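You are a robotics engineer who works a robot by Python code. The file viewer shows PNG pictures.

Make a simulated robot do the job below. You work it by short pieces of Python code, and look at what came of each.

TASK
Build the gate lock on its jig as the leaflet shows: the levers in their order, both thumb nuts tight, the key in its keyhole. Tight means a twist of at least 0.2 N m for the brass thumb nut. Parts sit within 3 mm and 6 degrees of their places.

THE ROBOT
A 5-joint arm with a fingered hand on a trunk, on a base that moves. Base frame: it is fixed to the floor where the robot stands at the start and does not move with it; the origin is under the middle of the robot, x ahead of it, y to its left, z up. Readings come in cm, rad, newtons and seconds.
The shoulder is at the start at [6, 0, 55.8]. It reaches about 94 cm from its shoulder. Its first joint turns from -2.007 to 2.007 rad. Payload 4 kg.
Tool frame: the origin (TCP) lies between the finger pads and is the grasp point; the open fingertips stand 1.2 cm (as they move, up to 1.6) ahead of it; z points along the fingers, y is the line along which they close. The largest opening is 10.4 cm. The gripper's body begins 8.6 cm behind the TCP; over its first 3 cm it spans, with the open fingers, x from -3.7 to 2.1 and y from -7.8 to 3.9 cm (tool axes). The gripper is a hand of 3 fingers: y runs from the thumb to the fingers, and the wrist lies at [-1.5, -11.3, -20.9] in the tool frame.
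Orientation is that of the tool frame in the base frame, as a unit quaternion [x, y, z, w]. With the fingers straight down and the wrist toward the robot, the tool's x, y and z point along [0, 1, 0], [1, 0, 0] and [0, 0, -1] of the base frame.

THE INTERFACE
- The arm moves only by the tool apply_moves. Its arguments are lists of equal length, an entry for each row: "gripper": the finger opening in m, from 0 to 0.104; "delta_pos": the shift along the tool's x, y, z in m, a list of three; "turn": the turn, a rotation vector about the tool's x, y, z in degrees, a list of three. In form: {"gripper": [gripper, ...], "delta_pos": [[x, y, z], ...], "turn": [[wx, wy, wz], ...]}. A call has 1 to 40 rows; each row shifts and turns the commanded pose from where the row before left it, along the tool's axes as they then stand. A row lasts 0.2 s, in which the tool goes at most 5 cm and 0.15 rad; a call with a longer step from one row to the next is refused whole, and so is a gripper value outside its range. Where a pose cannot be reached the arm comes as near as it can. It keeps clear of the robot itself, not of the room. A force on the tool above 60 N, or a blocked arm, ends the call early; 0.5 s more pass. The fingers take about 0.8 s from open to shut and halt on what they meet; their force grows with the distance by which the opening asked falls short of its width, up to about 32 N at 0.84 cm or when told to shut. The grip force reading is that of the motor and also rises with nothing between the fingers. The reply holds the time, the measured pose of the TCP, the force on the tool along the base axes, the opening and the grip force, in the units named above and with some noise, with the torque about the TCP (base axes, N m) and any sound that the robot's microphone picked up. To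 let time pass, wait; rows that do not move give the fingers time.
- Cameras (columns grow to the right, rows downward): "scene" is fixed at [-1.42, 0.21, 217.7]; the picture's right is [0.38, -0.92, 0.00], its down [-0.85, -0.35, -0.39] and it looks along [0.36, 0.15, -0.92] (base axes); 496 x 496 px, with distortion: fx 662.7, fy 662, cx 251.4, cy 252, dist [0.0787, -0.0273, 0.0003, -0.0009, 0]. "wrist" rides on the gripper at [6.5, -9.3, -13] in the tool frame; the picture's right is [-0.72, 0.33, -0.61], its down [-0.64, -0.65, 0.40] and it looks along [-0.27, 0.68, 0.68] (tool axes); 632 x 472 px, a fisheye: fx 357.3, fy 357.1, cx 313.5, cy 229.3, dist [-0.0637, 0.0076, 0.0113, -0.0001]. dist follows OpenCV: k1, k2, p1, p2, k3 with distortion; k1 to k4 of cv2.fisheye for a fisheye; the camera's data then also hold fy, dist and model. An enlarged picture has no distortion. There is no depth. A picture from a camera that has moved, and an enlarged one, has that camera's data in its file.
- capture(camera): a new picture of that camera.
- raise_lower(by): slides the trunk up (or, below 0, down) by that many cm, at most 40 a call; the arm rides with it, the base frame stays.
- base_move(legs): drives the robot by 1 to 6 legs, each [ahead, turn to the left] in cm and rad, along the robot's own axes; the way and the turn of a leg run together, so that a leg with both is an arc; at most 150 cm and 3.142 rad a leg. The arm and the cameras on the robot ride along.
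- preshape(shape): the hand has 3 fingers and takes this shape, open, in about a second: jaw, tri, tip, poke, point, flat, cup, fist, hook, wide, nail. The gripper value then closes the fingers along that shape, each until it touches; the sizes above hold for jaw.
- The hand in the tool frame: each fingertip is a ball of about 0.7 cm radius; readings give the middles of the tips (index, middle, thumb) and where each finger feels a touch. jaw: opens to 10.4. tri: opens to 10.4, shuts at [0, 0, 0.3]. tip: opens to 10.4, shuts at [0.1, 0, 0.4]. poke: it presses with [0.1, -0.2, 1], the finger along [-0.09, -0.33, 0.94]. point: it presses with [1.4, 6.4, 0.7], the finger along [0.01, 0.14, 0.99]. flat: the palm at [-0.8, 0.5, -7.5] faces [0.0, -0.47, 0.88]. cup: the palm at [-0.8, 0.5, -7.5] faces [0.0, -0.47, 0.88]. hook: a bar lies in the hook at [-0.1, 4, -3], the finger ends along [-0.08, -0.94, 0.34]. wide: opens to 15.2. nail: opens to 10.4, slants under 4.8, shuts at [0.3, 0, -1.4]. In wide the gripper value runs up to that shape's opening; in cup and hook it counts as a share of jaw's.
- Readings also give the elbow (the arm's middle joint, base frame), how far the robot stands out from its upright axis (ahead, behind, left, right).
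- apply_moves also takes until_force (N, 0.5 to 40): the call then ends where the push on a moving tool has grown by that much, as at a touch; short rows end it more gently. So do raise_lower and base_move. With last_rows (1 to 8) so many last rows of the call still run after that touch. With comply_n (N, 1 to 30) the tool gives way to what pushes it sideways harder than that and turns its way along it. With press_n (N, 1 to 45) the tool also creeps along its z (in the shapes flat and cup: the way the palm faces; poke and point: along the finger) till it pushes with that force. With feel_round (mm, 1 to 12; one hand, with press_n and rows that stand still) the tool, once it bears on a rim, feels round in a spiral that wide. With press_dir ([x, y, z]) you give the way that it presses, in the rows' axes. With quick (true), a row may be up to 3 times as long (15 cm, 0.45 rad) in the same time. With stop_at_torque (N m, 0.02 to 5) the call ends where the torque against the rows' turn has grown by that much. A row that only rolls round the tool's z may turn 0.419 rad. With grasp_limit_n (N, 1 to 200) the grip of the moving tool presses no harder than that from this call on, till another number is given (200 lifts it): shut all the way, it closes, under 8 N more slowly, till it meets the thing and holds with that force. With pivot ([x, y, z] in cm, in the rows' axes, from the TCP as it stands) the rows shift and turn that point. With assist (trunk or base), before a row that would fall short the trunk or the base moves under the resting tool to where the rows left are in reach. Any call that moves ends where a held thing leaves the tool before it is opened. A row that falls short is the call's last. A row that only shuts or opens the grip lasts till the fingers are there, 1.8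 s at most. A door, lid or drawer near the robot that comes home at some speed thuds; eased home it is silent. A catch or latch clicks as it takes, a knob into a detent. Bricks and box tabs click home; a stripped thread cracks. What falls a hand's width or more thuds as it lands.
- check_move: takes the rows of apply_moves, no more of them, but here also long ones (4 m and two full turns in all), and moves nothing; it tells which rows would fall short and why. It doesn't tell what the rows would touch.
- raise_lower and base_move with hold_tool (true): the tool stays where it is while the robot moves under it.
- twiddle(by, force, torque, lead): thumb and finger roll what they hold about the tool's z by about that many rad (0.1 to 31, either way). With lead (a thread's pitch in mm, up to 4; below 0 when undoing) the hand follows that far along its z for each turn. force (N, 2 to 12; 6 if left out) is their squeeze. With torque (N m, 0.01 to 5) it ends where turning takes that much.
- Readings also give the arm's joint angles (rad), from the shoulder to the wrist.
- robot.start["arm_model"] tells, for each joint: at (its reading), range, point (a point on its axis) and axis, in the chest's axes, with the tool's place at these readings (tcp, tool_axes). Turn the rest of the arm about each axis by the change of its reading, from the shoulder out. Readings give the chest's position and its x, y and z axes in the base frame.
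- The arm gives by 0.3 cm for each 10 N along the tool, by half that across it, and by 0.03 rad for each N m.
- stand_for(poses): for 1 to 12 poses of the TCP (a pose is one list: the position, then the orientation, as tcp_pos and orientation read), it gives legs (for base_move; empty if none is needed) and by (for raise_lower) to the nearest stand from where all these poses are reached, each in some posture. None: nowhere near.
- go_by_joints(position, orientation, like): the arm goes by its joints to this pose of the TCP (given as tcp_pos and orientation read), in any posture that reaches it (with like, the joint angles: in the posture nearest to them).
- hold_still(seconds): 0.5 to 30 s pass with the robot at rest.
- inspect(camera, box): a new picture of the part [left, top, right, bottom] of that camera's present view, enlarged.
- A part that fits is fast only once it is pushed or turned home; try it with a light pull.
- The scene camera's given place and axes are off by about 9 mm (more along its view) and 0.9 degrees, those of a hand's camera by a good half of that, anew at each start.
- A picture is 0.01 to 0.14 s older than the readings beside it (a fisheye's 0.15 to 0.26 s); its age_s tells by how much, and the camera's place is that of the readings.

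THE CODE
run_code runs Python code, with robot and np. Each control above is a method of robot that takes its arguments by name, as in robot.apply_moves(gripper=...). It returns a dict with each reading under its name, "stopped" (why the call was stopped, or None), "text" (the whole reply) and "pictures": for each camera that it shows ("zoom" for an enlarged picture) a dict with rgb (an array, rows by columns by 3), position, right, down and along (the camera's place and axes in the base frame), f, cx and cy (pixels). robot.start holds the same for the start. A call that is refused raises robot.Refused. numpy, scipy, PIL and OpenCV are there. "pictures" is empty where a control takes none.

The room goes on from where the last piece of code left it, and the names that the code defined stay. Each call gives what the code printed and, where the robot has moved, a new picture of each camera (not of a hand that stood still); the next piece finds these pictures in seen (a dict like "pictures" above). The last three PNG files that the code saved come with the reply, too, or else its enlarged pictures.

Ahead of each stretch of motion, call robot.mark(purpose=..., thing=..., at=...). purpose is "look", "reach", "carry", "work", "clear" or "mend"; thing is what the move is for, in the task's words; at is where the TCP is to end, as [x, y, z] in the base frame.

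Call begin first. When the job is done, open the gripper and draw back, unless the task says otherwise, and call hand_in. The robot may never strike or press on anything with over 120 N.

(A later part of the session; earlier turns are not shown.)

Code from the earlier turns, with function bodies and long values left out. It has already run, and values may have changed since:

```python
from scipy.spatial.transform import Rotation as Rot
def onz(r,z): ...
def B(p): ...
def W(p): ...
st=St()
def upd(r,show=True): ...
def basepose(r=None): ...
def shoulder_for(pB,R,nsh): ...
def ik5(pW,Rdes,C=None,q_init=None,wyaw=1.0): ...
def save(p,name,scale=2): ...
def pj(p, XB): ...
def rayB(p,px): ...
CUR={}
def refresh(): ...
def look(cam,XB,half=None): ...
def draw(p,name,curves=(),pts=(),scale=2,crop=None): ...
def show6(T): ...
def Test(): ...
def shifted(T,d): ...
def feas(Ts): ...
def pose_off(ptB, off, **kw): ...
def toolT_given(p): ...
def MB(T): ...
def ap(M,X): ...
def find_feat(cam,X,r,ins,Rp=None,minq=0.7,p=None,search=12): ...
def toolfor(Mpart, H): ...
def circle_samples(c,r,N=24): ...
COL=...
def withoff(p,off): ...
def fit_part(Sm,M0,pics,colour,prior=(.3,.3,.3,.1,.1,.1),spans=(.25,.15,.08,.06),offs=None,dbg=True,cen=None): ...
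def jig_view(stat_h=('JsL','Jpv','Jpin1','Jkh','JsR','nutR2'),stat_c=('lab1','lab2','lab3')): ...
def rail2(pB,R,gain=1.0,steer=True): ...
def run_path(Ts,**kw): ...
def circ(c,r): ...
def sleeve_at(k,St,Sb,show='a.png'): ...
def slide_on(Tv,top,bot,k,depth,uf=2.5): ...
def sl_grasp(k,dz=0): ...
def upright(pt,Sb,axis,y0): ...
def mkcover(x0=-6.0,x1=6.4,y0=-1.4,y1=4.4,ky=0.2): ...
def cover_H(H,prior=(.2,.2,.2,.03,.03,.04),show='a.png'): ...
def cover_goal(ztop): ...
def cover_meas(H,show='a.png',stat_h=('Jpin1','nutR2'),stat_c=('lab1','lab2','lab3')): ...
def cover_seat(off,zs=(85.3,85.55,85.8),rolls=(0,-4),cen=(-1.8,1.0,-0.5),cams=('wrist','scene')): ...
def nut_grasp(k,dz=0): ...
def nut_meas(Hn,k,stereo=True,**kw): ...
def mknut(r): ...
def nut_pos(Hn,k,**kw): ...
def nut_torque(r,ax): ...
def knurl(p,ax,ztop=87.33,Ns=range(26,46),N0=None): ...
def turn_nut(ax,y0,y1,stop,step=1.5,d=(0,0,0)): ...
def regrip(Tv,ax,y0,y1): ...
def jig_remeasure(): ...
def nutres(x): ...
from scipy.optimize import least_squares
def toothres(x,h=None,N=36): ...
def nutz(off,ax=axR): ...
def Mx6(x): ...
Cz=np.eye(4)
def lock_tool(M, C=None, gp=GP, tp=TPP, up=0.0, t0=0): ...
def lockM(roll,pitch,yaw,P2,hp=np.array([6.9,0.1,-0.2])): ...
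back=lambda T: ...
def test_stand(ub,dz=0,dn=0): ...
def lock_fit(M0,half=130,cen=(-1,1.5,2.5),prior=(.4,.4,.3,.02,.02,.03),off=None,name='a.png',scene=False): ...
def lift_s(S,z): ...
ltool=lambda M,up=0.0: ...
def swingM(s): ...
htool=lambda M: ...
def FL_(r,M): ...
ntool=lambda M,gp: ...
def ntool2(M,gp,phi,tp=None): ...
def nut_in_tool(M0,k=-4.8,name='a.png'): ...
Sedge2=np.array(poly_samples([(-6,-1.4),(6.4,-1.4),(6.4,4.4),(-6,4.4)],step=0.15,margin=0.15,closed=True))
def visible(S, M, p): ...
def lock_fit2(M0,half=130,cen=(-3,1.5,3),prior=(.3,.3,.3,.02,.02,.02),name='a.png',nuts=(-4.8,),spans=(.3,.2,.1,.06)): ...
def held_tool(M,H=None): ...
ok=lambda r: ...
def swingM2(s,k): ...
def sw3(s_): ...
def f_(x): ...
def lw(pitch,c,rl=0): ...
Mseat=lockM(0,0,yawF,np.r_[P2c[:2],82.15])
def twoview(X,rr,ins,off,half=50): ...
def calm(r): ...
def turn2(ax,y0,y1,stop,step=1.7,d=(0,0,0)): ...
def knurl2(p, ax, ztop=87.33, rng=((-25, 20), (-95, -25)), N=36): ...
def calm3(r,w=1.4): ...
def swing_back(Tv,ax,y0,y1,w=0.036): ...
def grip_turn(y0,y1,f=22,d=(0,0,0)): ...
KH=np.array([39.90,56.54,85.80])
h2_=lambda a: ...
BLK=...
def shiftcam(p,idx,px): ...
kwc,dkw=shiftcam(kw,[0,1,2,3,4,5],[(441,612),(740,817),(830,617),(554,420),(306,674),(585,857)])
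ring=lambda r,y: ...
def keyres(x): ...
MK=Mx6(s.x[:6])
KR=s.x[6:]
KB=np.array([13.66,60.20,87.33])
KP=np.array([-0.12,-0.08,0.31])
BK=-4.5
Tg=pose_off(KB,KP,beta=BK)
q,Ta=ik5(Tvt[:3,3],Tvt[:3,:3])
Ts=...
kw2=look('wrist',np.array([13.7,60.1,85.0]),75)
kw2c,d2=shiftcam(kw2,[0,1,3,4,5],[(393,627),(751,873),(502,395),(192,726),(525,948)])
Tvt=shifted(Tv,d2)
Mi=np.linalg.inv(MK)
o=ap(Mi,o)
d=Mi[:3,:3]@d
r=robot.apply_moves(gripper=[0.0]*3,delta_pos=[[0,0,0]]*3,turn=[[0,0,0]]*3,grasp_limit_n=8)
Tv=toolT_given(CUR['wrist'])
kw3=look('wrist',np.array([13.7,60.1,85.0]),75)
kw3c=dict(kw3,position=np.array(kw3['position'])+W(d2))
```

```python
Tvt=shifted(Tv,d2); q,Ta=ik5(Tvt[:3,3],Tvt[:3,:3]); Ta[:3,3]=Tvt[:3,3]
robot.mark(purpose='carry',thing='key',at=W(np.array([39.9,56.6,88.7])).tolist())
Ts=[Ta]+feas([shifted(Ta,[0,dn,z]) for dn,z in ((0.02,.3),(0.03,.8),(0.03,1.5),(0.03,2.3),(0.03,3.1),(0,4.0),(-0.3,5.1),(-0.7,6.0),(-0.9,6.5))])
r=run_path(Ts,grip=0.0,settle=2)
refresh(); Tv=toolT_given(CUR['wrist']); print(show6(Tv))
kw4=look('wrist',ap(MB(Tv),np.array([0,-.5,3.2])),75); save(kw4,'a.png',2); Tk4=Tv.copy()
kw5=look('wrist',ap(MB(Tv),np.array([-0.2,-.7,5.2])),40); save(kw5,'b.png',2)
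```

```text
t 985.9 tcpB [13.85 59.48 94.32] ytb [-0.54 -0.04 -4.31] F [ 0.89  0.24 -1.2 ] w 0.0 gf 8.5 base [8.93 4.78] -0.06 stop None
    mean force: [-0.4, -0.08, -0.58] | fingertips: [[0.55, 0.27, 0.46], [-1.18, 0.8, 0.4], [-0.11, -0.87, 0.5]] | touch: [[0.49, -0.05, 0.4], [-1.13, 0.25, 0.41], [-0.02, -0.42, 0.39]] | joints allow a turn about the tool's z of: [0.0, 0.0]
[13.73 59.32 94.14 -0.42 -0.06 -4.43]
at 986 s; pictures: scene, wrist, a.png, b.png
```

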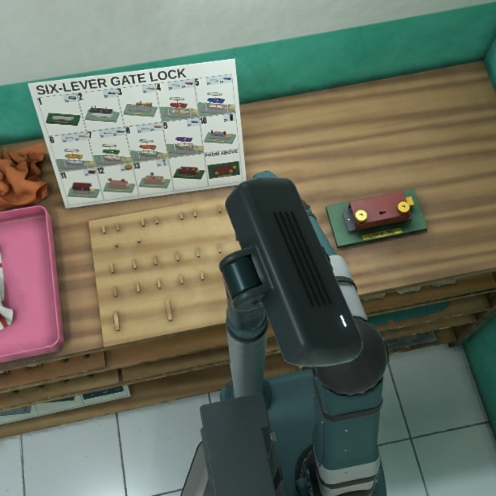

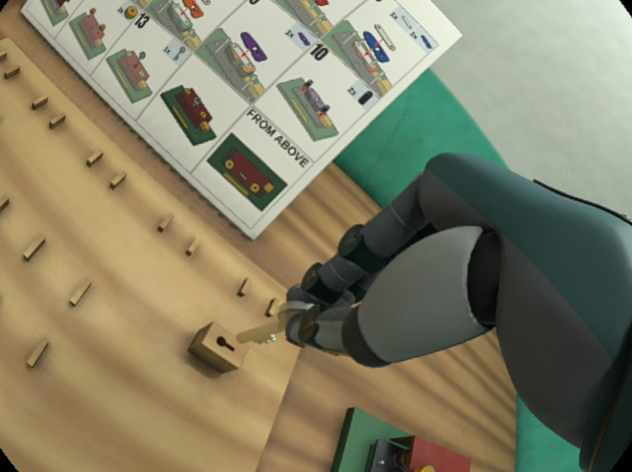

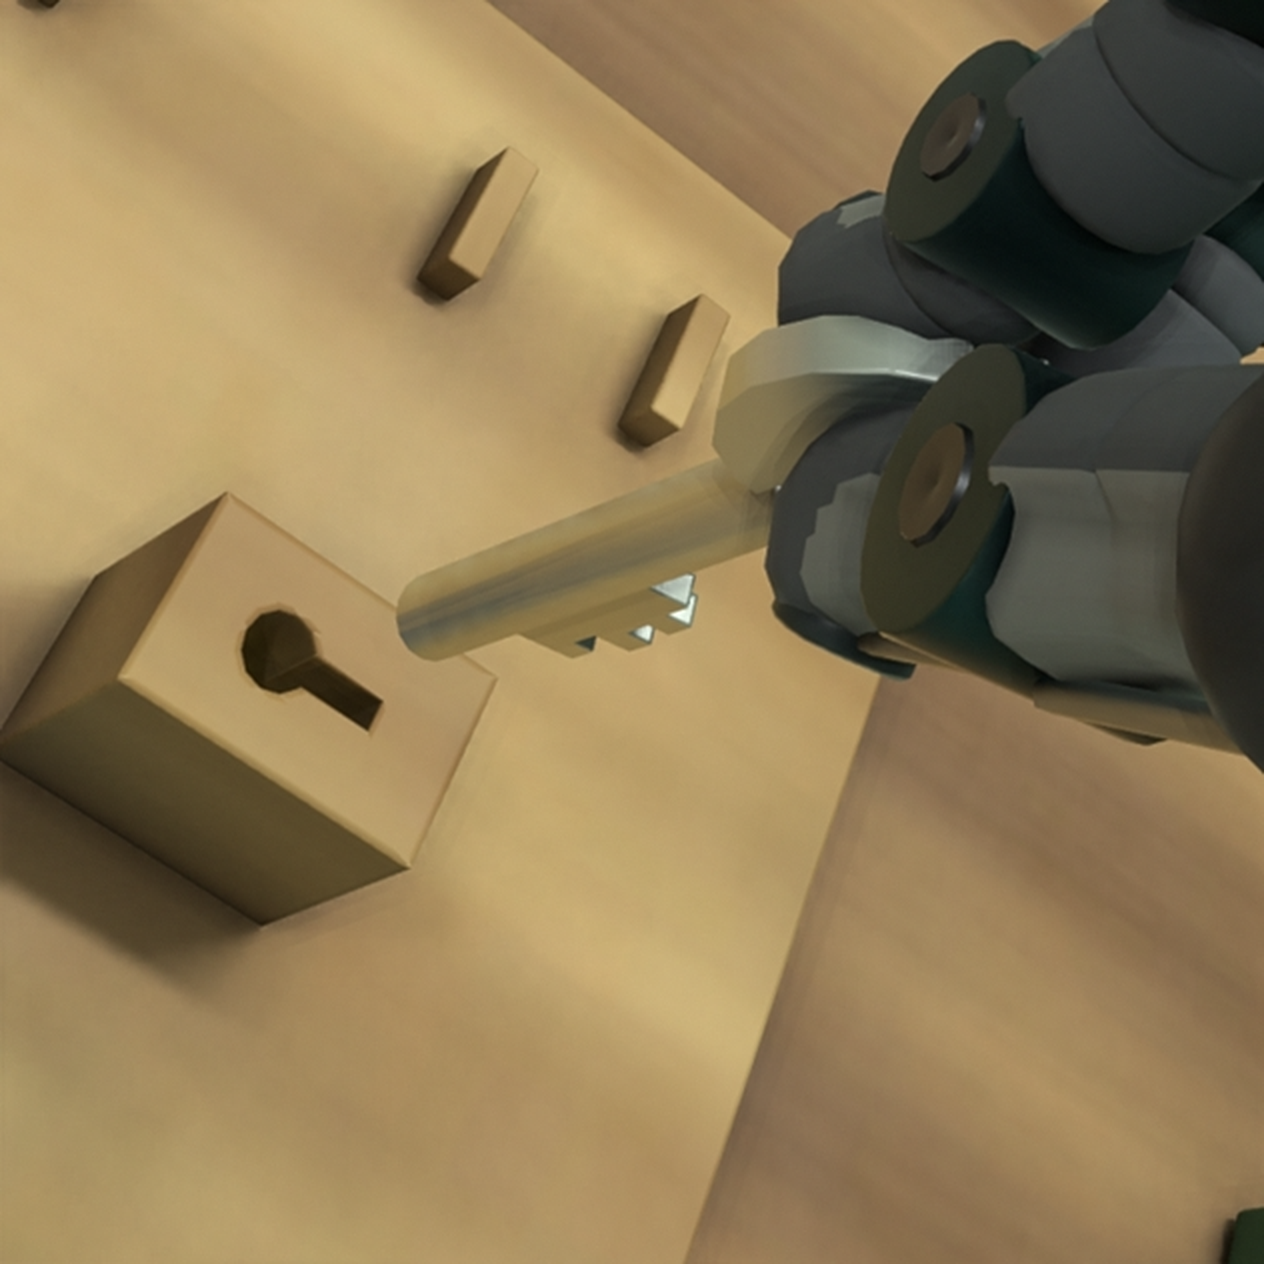

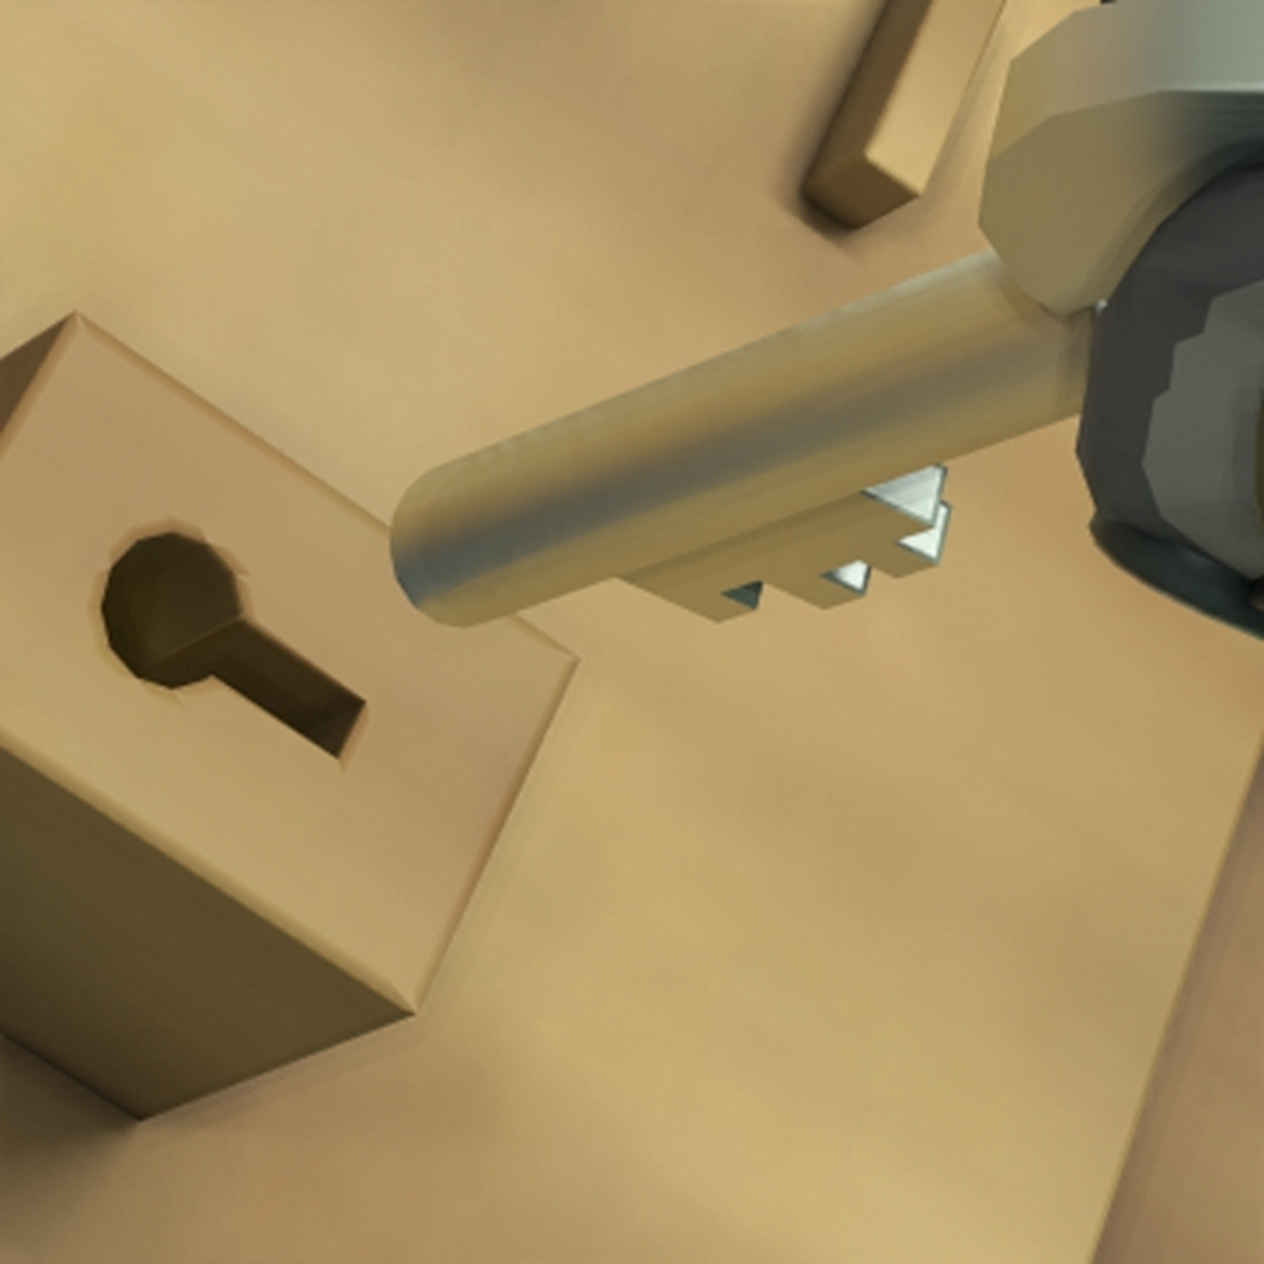

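```python
def key_fit(p,Tv,sh_,tip,bitBR,bitFR,bitbot,ringF,ringB=(),x0=None,L0=6.54,sL=0.05,extra=None,name='a.png',zt=-3.83):
    Mt=MB(Tv); F0=np.diag([-1.,1,-1,1])
    def pose(x): return Mt@F0@Mx6(x[:6])
    def f(x):
        M=pose(x); Mi=np.linalg.inv(M); e=[]
        def ray(a): o,d=rayB(p,h2_(a)); return ap(Mi,o),Mi[:3,:3]@d
        for a in sh_: o,d=ray(a); e.append((abs(o[0]*d[1]-o[1]*d[0])/np.hypot(d[0],d[1])-0.345)/0.008)
        for a in tip: o,d=ray(a); X=o+d*(-x[6]+0.05-o[2])/d[2]; e.append((np.hypot(X[0],X[1])-0.335)/0.02)
        for a,y in ((bitBR,x[7]),(bitFR,-x[7])):
            if a is not None: e+=list((pj(p,ap(M,np.array([x[8],y,zt])))-h2_(a))/1.5)
        for a in bitbot: o,d=ray(a); X=o+d*(-x[7]-o[1])/d[1]; e.append((X[2]-x[9])/0.03)
        for P,y in ((ringF,-.2),(ringB,.2)):
            for a in P: o,d=ray(a); X=o+d*(y-o[1])/d[1]; e.append((np.hypot(X[0],X[2]+0.29)-1.3)/0.03)
        e+=[(x[6]-L0)/sL,(x[7]-.14)/.02,(x[8]-.8)/.03,(x[9]+5.9)/1,(x[0]-0.04)/.1,(x[1]+.22)/.08,(x[2]+.22)/.1]
        if extra: e+=list(extra(M,x))
        return np.array(e)
    s=least_squares(f,x0 if x0 is not None else [0.04,-.22,-.22,0.08,0,.15,L0,.14,.8,-5.9]); M=pose(s.x)
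    print('  in hand',s.x[:3],np.degrees(s.x[3:6]),'L,bit',s.x[6:],'rms',np.sqrt(np.mean(s.fun**2)).round(2))
    print('  world axis',M[:3,2].round(3),'yaw',np.degrees(np.arctan2(M[1,0],M[0,0])).round(1),'hole',M[:3,3],'tip',ap(M,np.array([0,0,-s.x[6]])))
    draw(p,name,curves=[ap(M,np.array(ring(1.3,y))+[0,0,-.29]) for y in (-.2,.2)]+[ap(M,circ(np.array([0,0,z]),.345)) for z in (-2,-3.83,-s.x[6]+.05)]+[ap(M,np.array([(.3,-s.x[7],zt),(s.x[8],-s.x[7],zt),(s.x[8],s.x[7],zt),(.3,s.x[7],zt)])),ap(M,np.array([(.3,-s.x[7],s.x[9]),(1.1,-s.x[7],s.x[9])]))],scale=2)
    return M,s.x
a_=dict(sh_=[(440,466),(700,366),(990,252),(470,626),(600,580),(1070,416)],tip=[(390,545),(398,505),(400,582),(425,612)],bitBR=(947,467),bitFR=(936,523),bitbot=[(620,578),(718,621)],ringF=[(980,222),(988,162),(1056,116),(1163,92),(1012,276)],ringB=[(1010,60),(1075,12)])
Mk,xk=key_fit(kw5,Tk4,sL=0.5,**a_)
Mk,xk=key_fit(kw5,Tk4,sL=0.03,**a_)
```

```text
in hand [ 0.08 -0.22 -0.32] [-1.19  2.92 11.68] L,bit [ 6.46  0.12  0.78 -5.7 ] rms 0.5
  world axis [ 0.04 -0.05  1.  ] yaw 11.4 hole [13.82 59.13 93.8 ] tip [13.53 59.43 87.35]
  in hand [ 0.09 -0.22 -0.35] [-0.94  2.62 11.21] L,bit [ 6.52  0.12  0.77 -5.74] rms 0.55
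  world axis [ 0.04 -0.05  1.  ] yaw 10.9 hole [13.82 59.13 93.78] tip [13.56 59.48 87.27]
at 986 s; pictures: a.png
```

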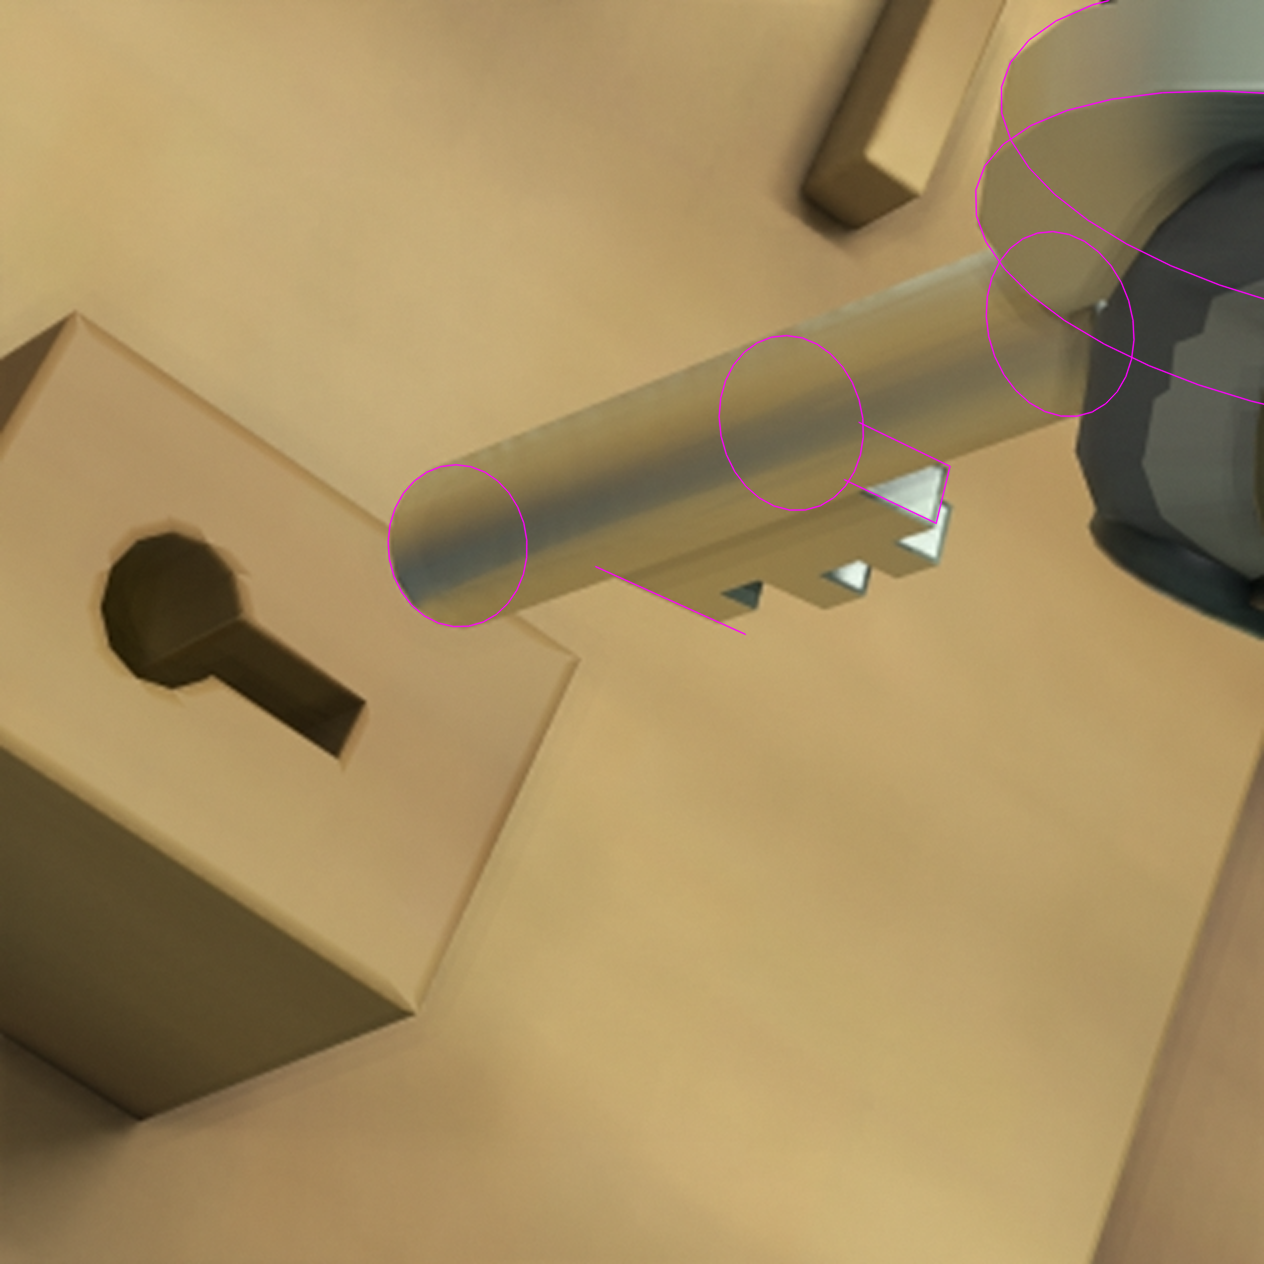

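```python
ps=look('scene',KH,25); f=find_feat('scene',KH,.42,0,search=12,minq=0.4); print('keyhole',onz(rayB(f[0],f[1]),85.8))
Mc_,E=fit_part(visible(np.vstack([Sedge2,[s_ for s_ in circle_samples((0,.2),.42,24) if s_[0]<0.3]]),Mseat,ps),Mseat@Cz,[look('scene',ap(Mseat,np.array([0,1.5,3.5])),42)],COL['cover'],prior=(.3,.3,.01,.002,.002,.03))
Mk,xk=key_fit(kw5,Tk4,sL=0.06,**a_); HK=np.linalg.inv(MB(Tk4))@Mk; LK=xk[6]
yawS=float(np.degrees(np.arctan2(Mc_[1,0],Mc_[0,0])))
def keygoal(ztip,dxy=(0,0)):
    M=np.eye(4); M[:3,:3]=Rot.from_euler('z',yawS,degrees=True).as_matrix(); M[:3,3]=[KH[0]+dxy[0],KH[1]+dxy[1],ztip+LK]; return M
Tg=toolfor(keygoal(85.0),HK); print(show6(Tg),shoulder_for(B(Tg[:3,3]),Tg[:3,:3],4.8))
robot.mark(purpose='carry',thing='key',at=toolfor(keygoal(82.0),HK)[:3,3].tolist())
r=rail2(B(Tg[:3,3]),Tg[:3,:3],gain=1.005,steer=False)
refresh(); Tk6=toolT_given(CUR['wrist']); kw6=look('wrist',ap(MB(Tk6),np.array([-0.2,-.7,5.2])),40)
def keydraw(p,M,name='a.png',extra=()):
    draw(p,name,curves=[ap(M,np.array(ring(1.3,y))+[0,0,-.29]) for y in (-.2,.2)]+[ap(M,circ(np.array([0,0,z]),.345)) for z in (-2,-3.83,-LK+.05)]+[ap(M,np.array([(.3,-xk[7],-3.83),(xk[8],-xk[7],-3.83),(xk[8],xk[7],-3.83),(.3,xk[7],-3.83)])),ap(M,np.array([(.3,-xk[7],xk[9]),(1.1,-xk[7],xk[9])]))]+list(extra),scale=2)
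keydraw(kw6,MB(Tk6)@HK)
```

```text
keyhole [39.91 56.55 85.8 ]
  edges [213] of 216 inl 0.93 med 0.61 pos [39.9  56.33 85.83] rot [-0.19  0.06  0.85]
  in hand [ 0.09 -0.22 -0.34] [-1.03  2.73 11.38] L,bit [ 6.5   0.12  0.77 -5.72] rms 0.53
  world axis [ 0.04 -0.05  1.  ] yaw 11.1 hole [13.82 59.13 93.79] tip [13.55 59.46 87.3 ]
[ 39.84  56.76  91.84 -10.53  -2.47  -1.55] (np.float64(28.491495557110184), np.float64(41.31066603189322), np.float64(-13.68965409116773), np.float64(112.49019430693899))
  rail 13.55 0.0 (np.float64(13.49), np.float64(13.58))
t 987.5 tcpB [27.44 59.37 94.24] ytb [-0.29  0.   -4.41] F [-0.45 -0.3  -0.8 ] w 0.0 gf 7.6 base [22.51  4.83] 0.05 stop None
    fingertips: [[0.56, 0.62, 0.5], [-1.13, 0.68, 0.39], [0.03, -0.83, 0.34]] | touch: [[0.52, 0.13, 0.53], [-1.07, 0.19, 0.37], [-0.07, -0.33, 0.39]]
at 987 s; pictures: scene, wrist, a.png
```

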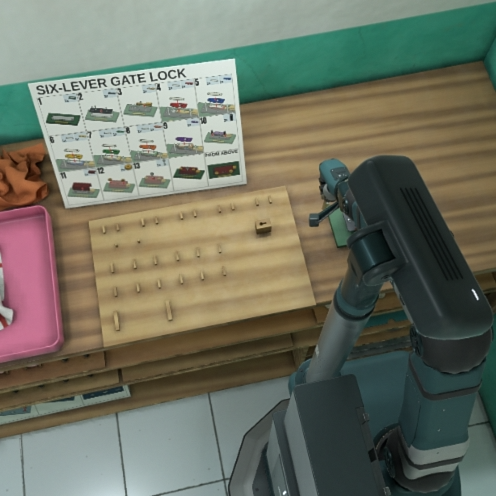

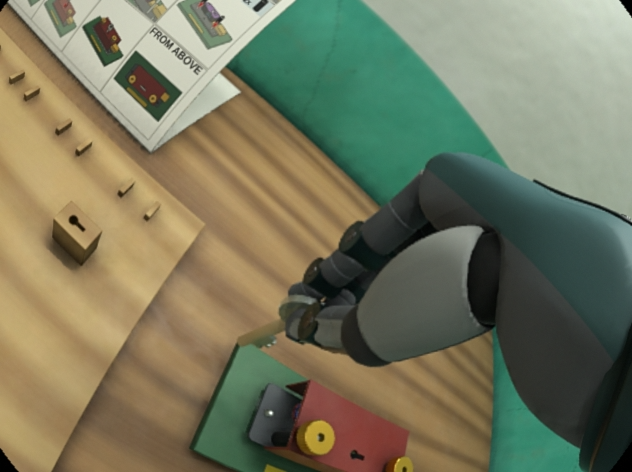

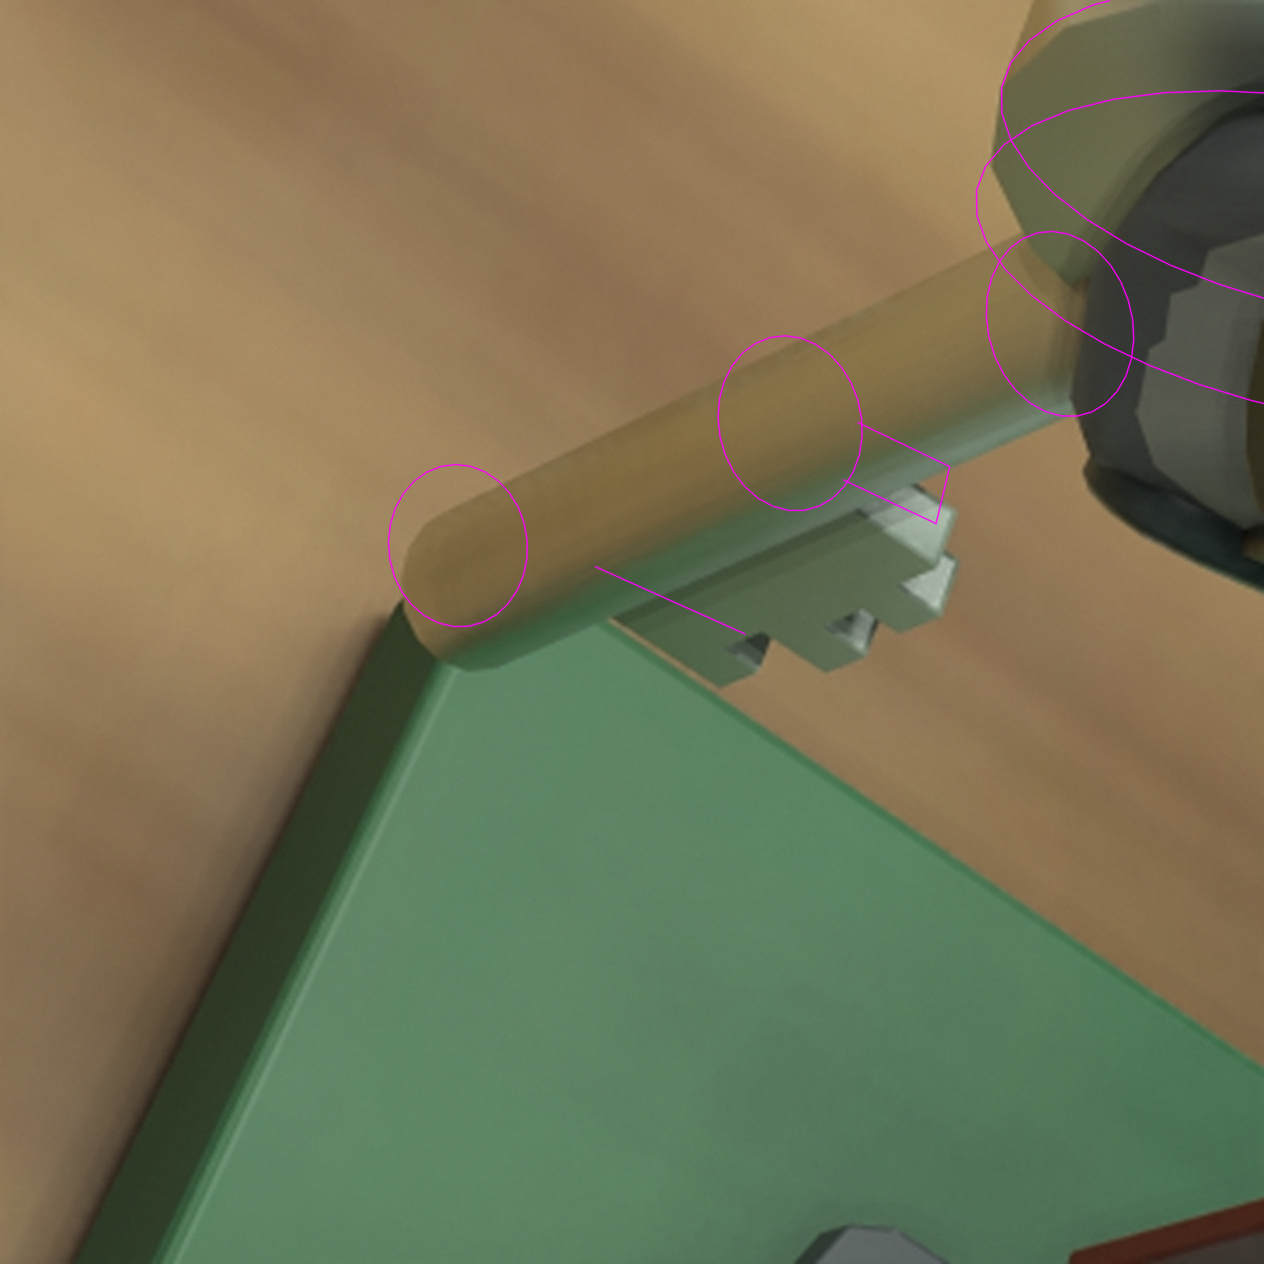

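```python
import inspect as _insp
Mk,xk=key_fit(kw6,Tk6,sh_=[(430,521),(720,383),(1020,234),(500,669),(610,620),(1065,416)],tip=[(403,590),(410,550),(415,635),(445,663)],bitBR=(956,511),bitFR=(938,563),bitbot=[(612,620),(720,687)],ringF=[(992,160),(1002,85),(1064,30),(1025,236)],sL=0.06)
print(LK,yawS,KH)
```

```text
in hand [ 0.   -0.13 -0.24] [-4.08  0.98  2.72] L,bit [ 6.48  0.12  0.77 -5.7 ] rms 0.57
  world axis [ 0.01 -0.    1.  ] yaw 2.5 hole [27.48 59.17 93.88] tip [27.39 59.19 87.4 ]
6.500206668204077 0.8464913610483112 [39.9  56.54 85.8 ]
at 987 s; pictures: a.png
```

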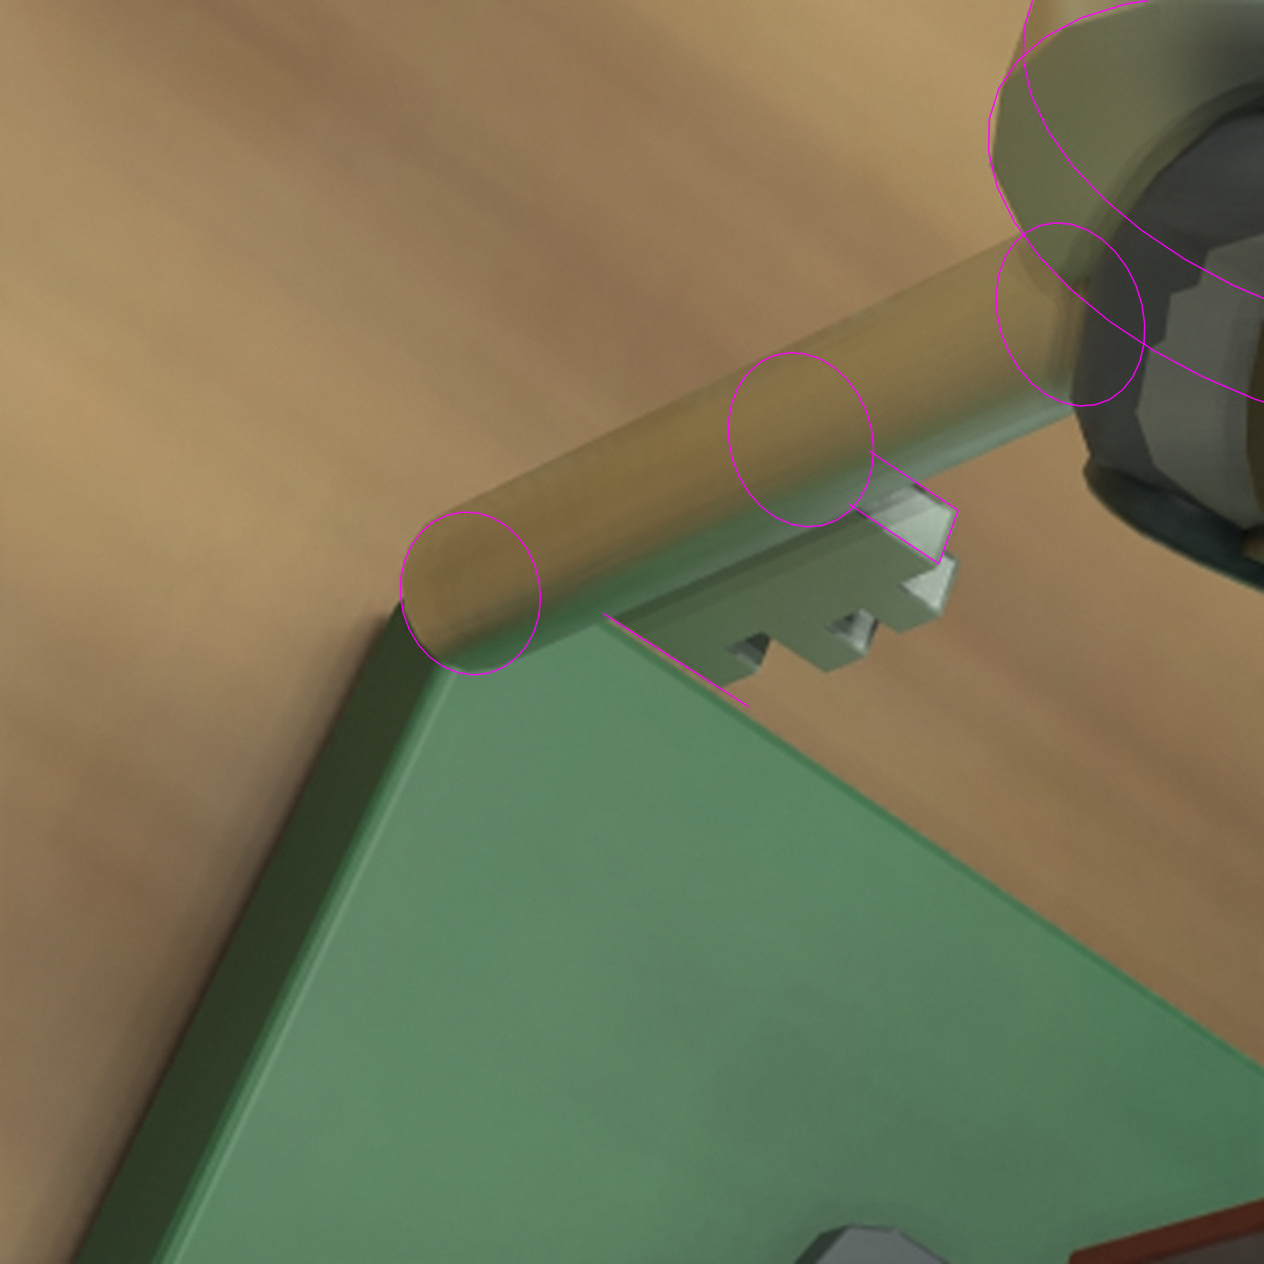

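```python
HK=np.linalg.inv(MB(Tk6))@Mk
Tg=toolfor(keygoal(85.0),HK); print(show6(Tg))
b=basepose(); print(b, shoulder_for(B(Tg[:3,3]),Tg[:3,:3],b[1]))
print(show6(Test()), show6(Tk6))
refresh()
save(CUR['wrist'],'w.png') if False else None
from PIL import Image
Image.fromarray(CUR['wrist']['rgb']).resize((1264,944)).save('w.png')
Image.fromarray(CUR['scene']['rgb']).resize((992,992)).save('s.png')
```

```text
[39.9  56.65 91.75 -1.88 -0.79 -4.13]
[22.51  4.83  0.  ] (np.float64(38.777091603075036), np.float64(39.00675440528405), np.float64(-2.835552171076424), np.float64(111.81465523976746))
[27.45 59.35 94.21 -0.45  0.02 -4.45] [27.47 59.28 94.12 -0.31 -0.03 -4.3 ]
at 987 s; pictures: w.png, s.png
```

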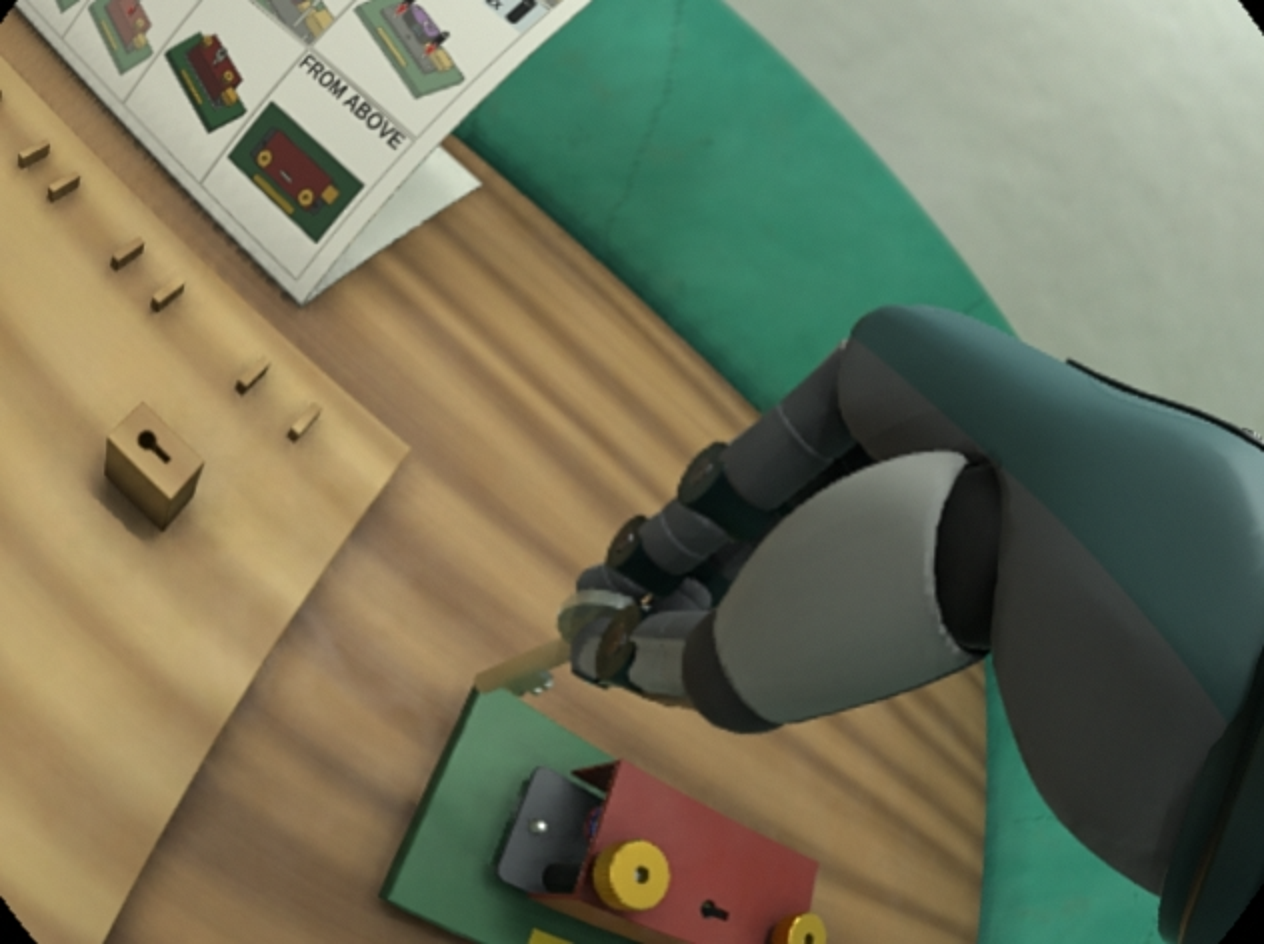

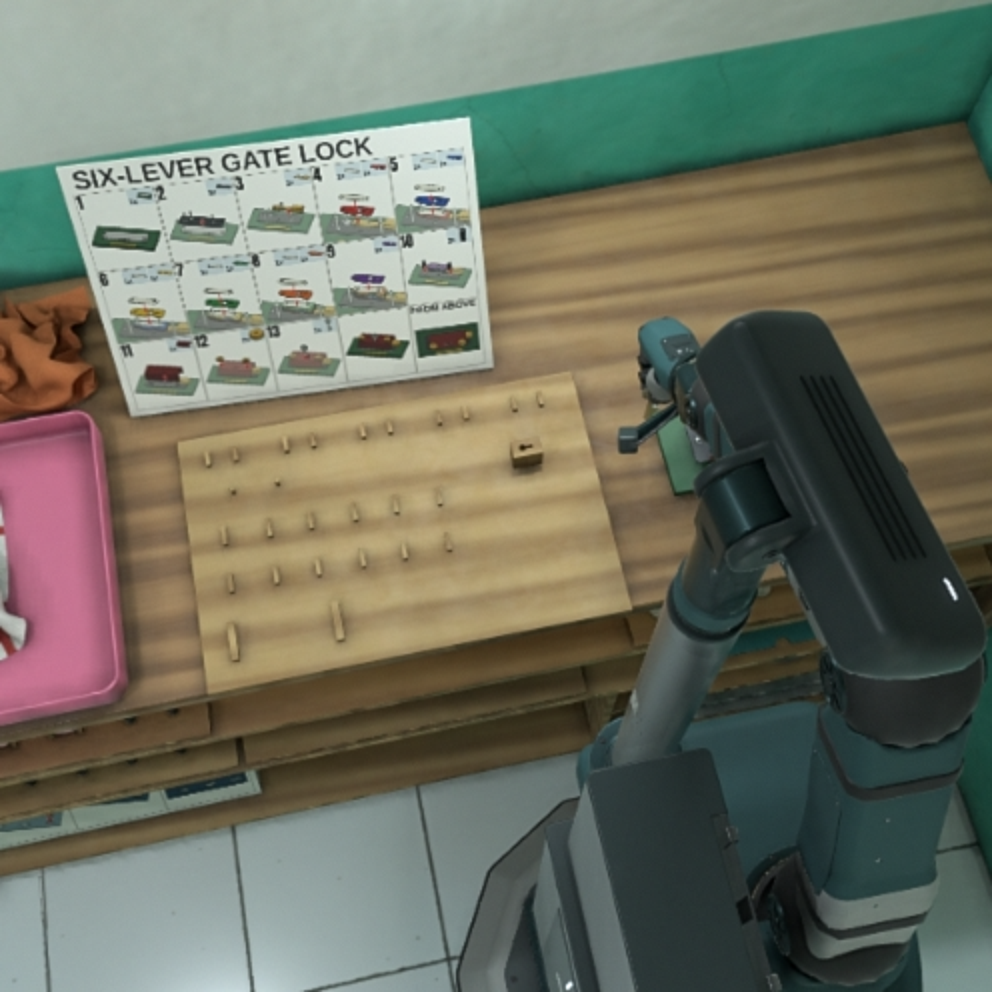

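```python
robot.mark(purpose='carry',thing='key',at=[float(v) for v in Tg[:3,3]])
rail2(B(Tg[:3,3]),Tg[:3,:3],gain=1.005,steer=False)
print(st.r['touch'],st.r['grip_width'],basepose())
refresh(); Tk7=toolT_given(CUR['wrist'])
kw7=look('wrist',ap(MB(Tk7),np.array([-0.2,-.7,5.2])),40)
keydraw(kw7,MB(Tk7)@HK)
```

```text
rail 10.27 0.0 (np.float64(10.22), np.float64(10.04))
t 989.0 tcpB [37.39 59.24 94.18] ytb [-0.29  0.   -4.41] F [0.14 0.03 0.3 ] w 0.0 gf 7.4 base [32.54  4.7 ] 0.05 stop None
    fingertips: [[0.56, 0.62, 0.5], [-1.13, 0.68, 0.39], [0.03, -0.83, 0.34]] | touch: [[0.56, 0.13, 0.49], [-1.1, 0.27, 0.25], [0.04, -0.28, 0.34]]
[[0.56, 0.13, 0.49], [-1.1, 0.27, 0.25], [0.04, -0.28, 0.34]] 0.0 [32.54  4.7   0.  ]
at 989 s; pictures: scene, wrist, a.png
```

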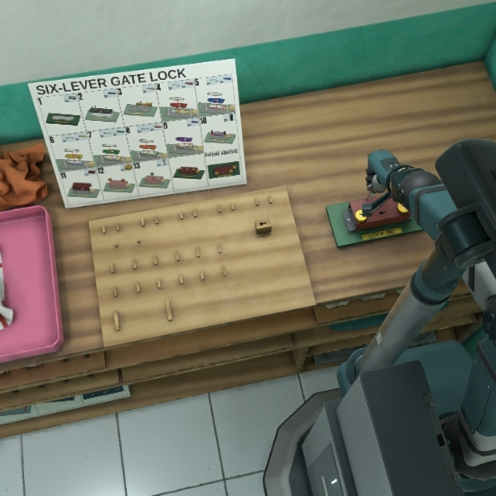

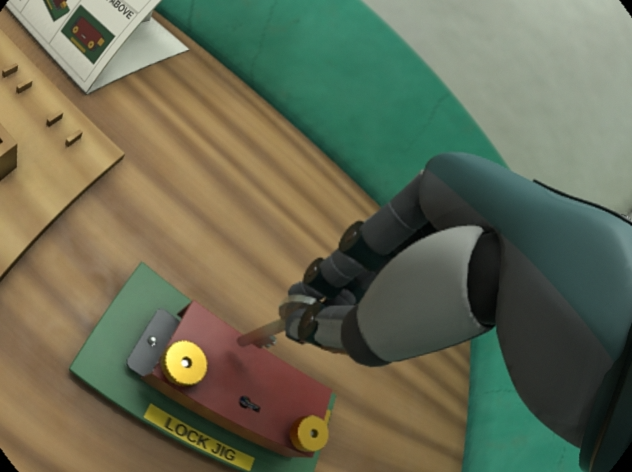

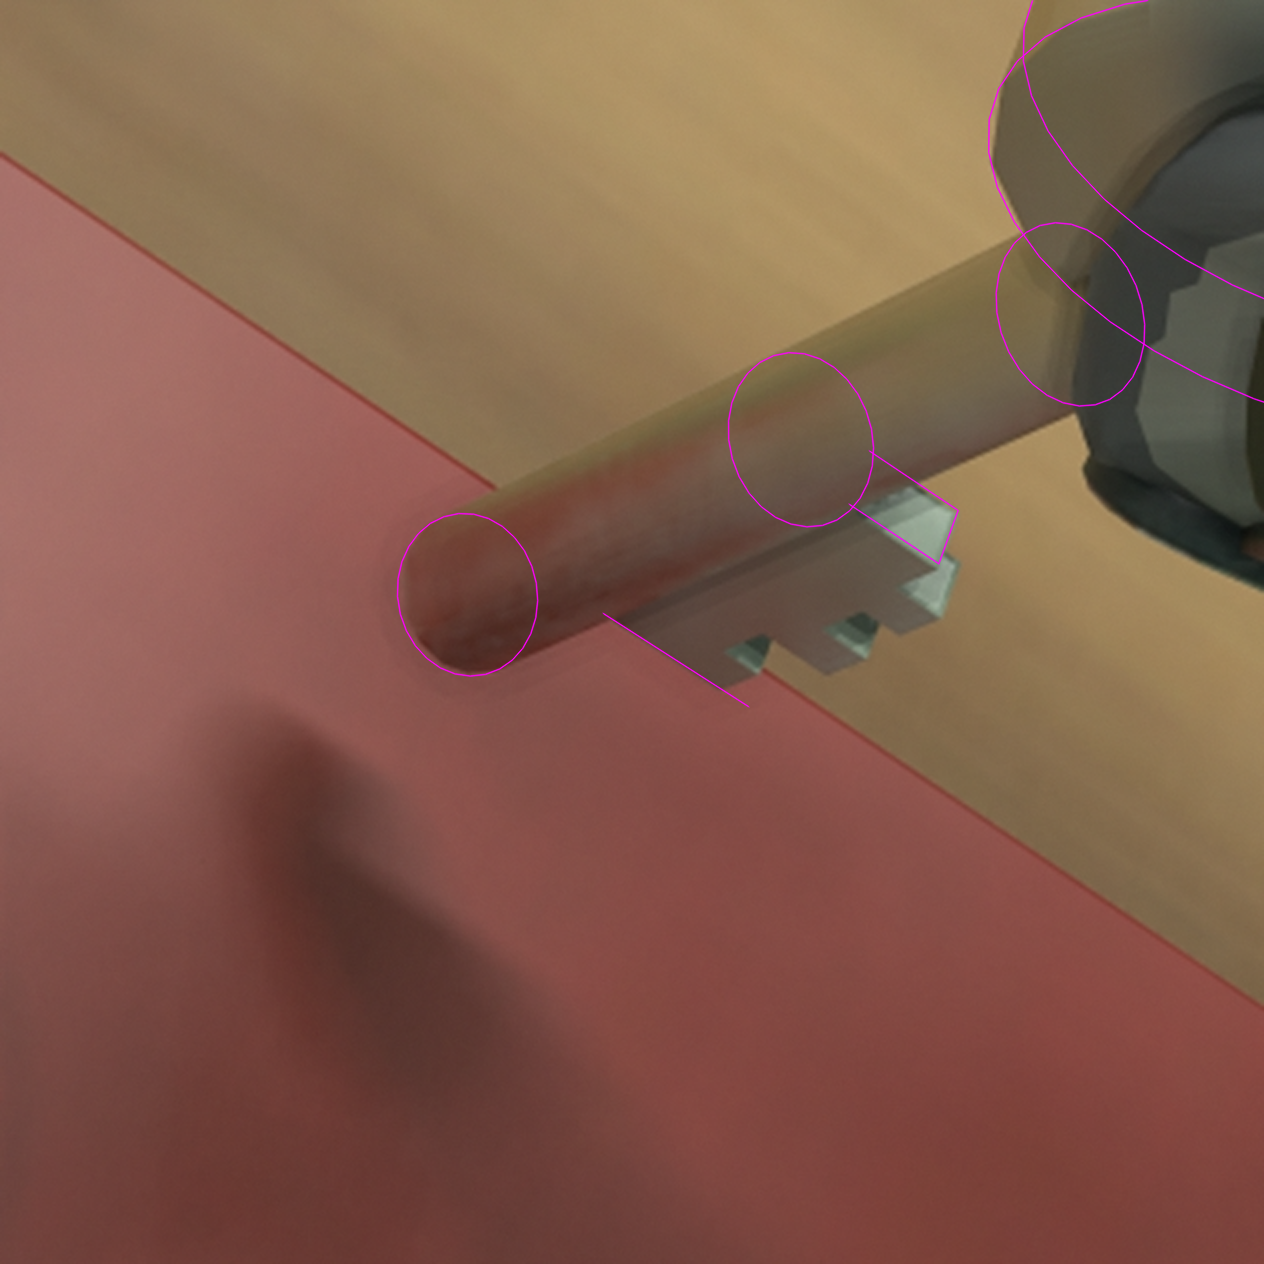

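```python
Tv,off=jig_view(stat_h=('nut1',))
def khcurve(z=None,c=None):
    c=np.array(KH if c is None else c,float); 
    if z is not None: c[2]=z
    Rz=Rot.from_euler('z',yawS,degrees=True).as_matrix()
    return [circ(c,.42), (Rz@np.array([(.37,-.2,0),(1.2,-.2,0),(1.2,.2,0),(.37,.2,0)]).T).T+c]
pk=withoff(look('wrist',KH+np.array([.3,0,0]),20),off)
draw(pk,'a.png',curves=khcurve()+khcurve(82.32)[:1],scale=2)
ps=look('scene',KH+np.array([0,0,1.]),25)
keydraw(ps,MB(Tv)@HK,name='b.png',extra=khcurve())
print(ap(MB(Tv)@HK,np.array([0,0,-LK])))
```

```text
jig ['lab1', 'lab2', 'nut1'] res 0.27 vision [37.49 59.44 94.12 -0.25 -0.06 -4.52] est [37.44 59.26 94.18 -0.44 -0.01 -4.45]
[37.41 59.38 87.38]
at 989 s; pictures: a.png, b.png
```

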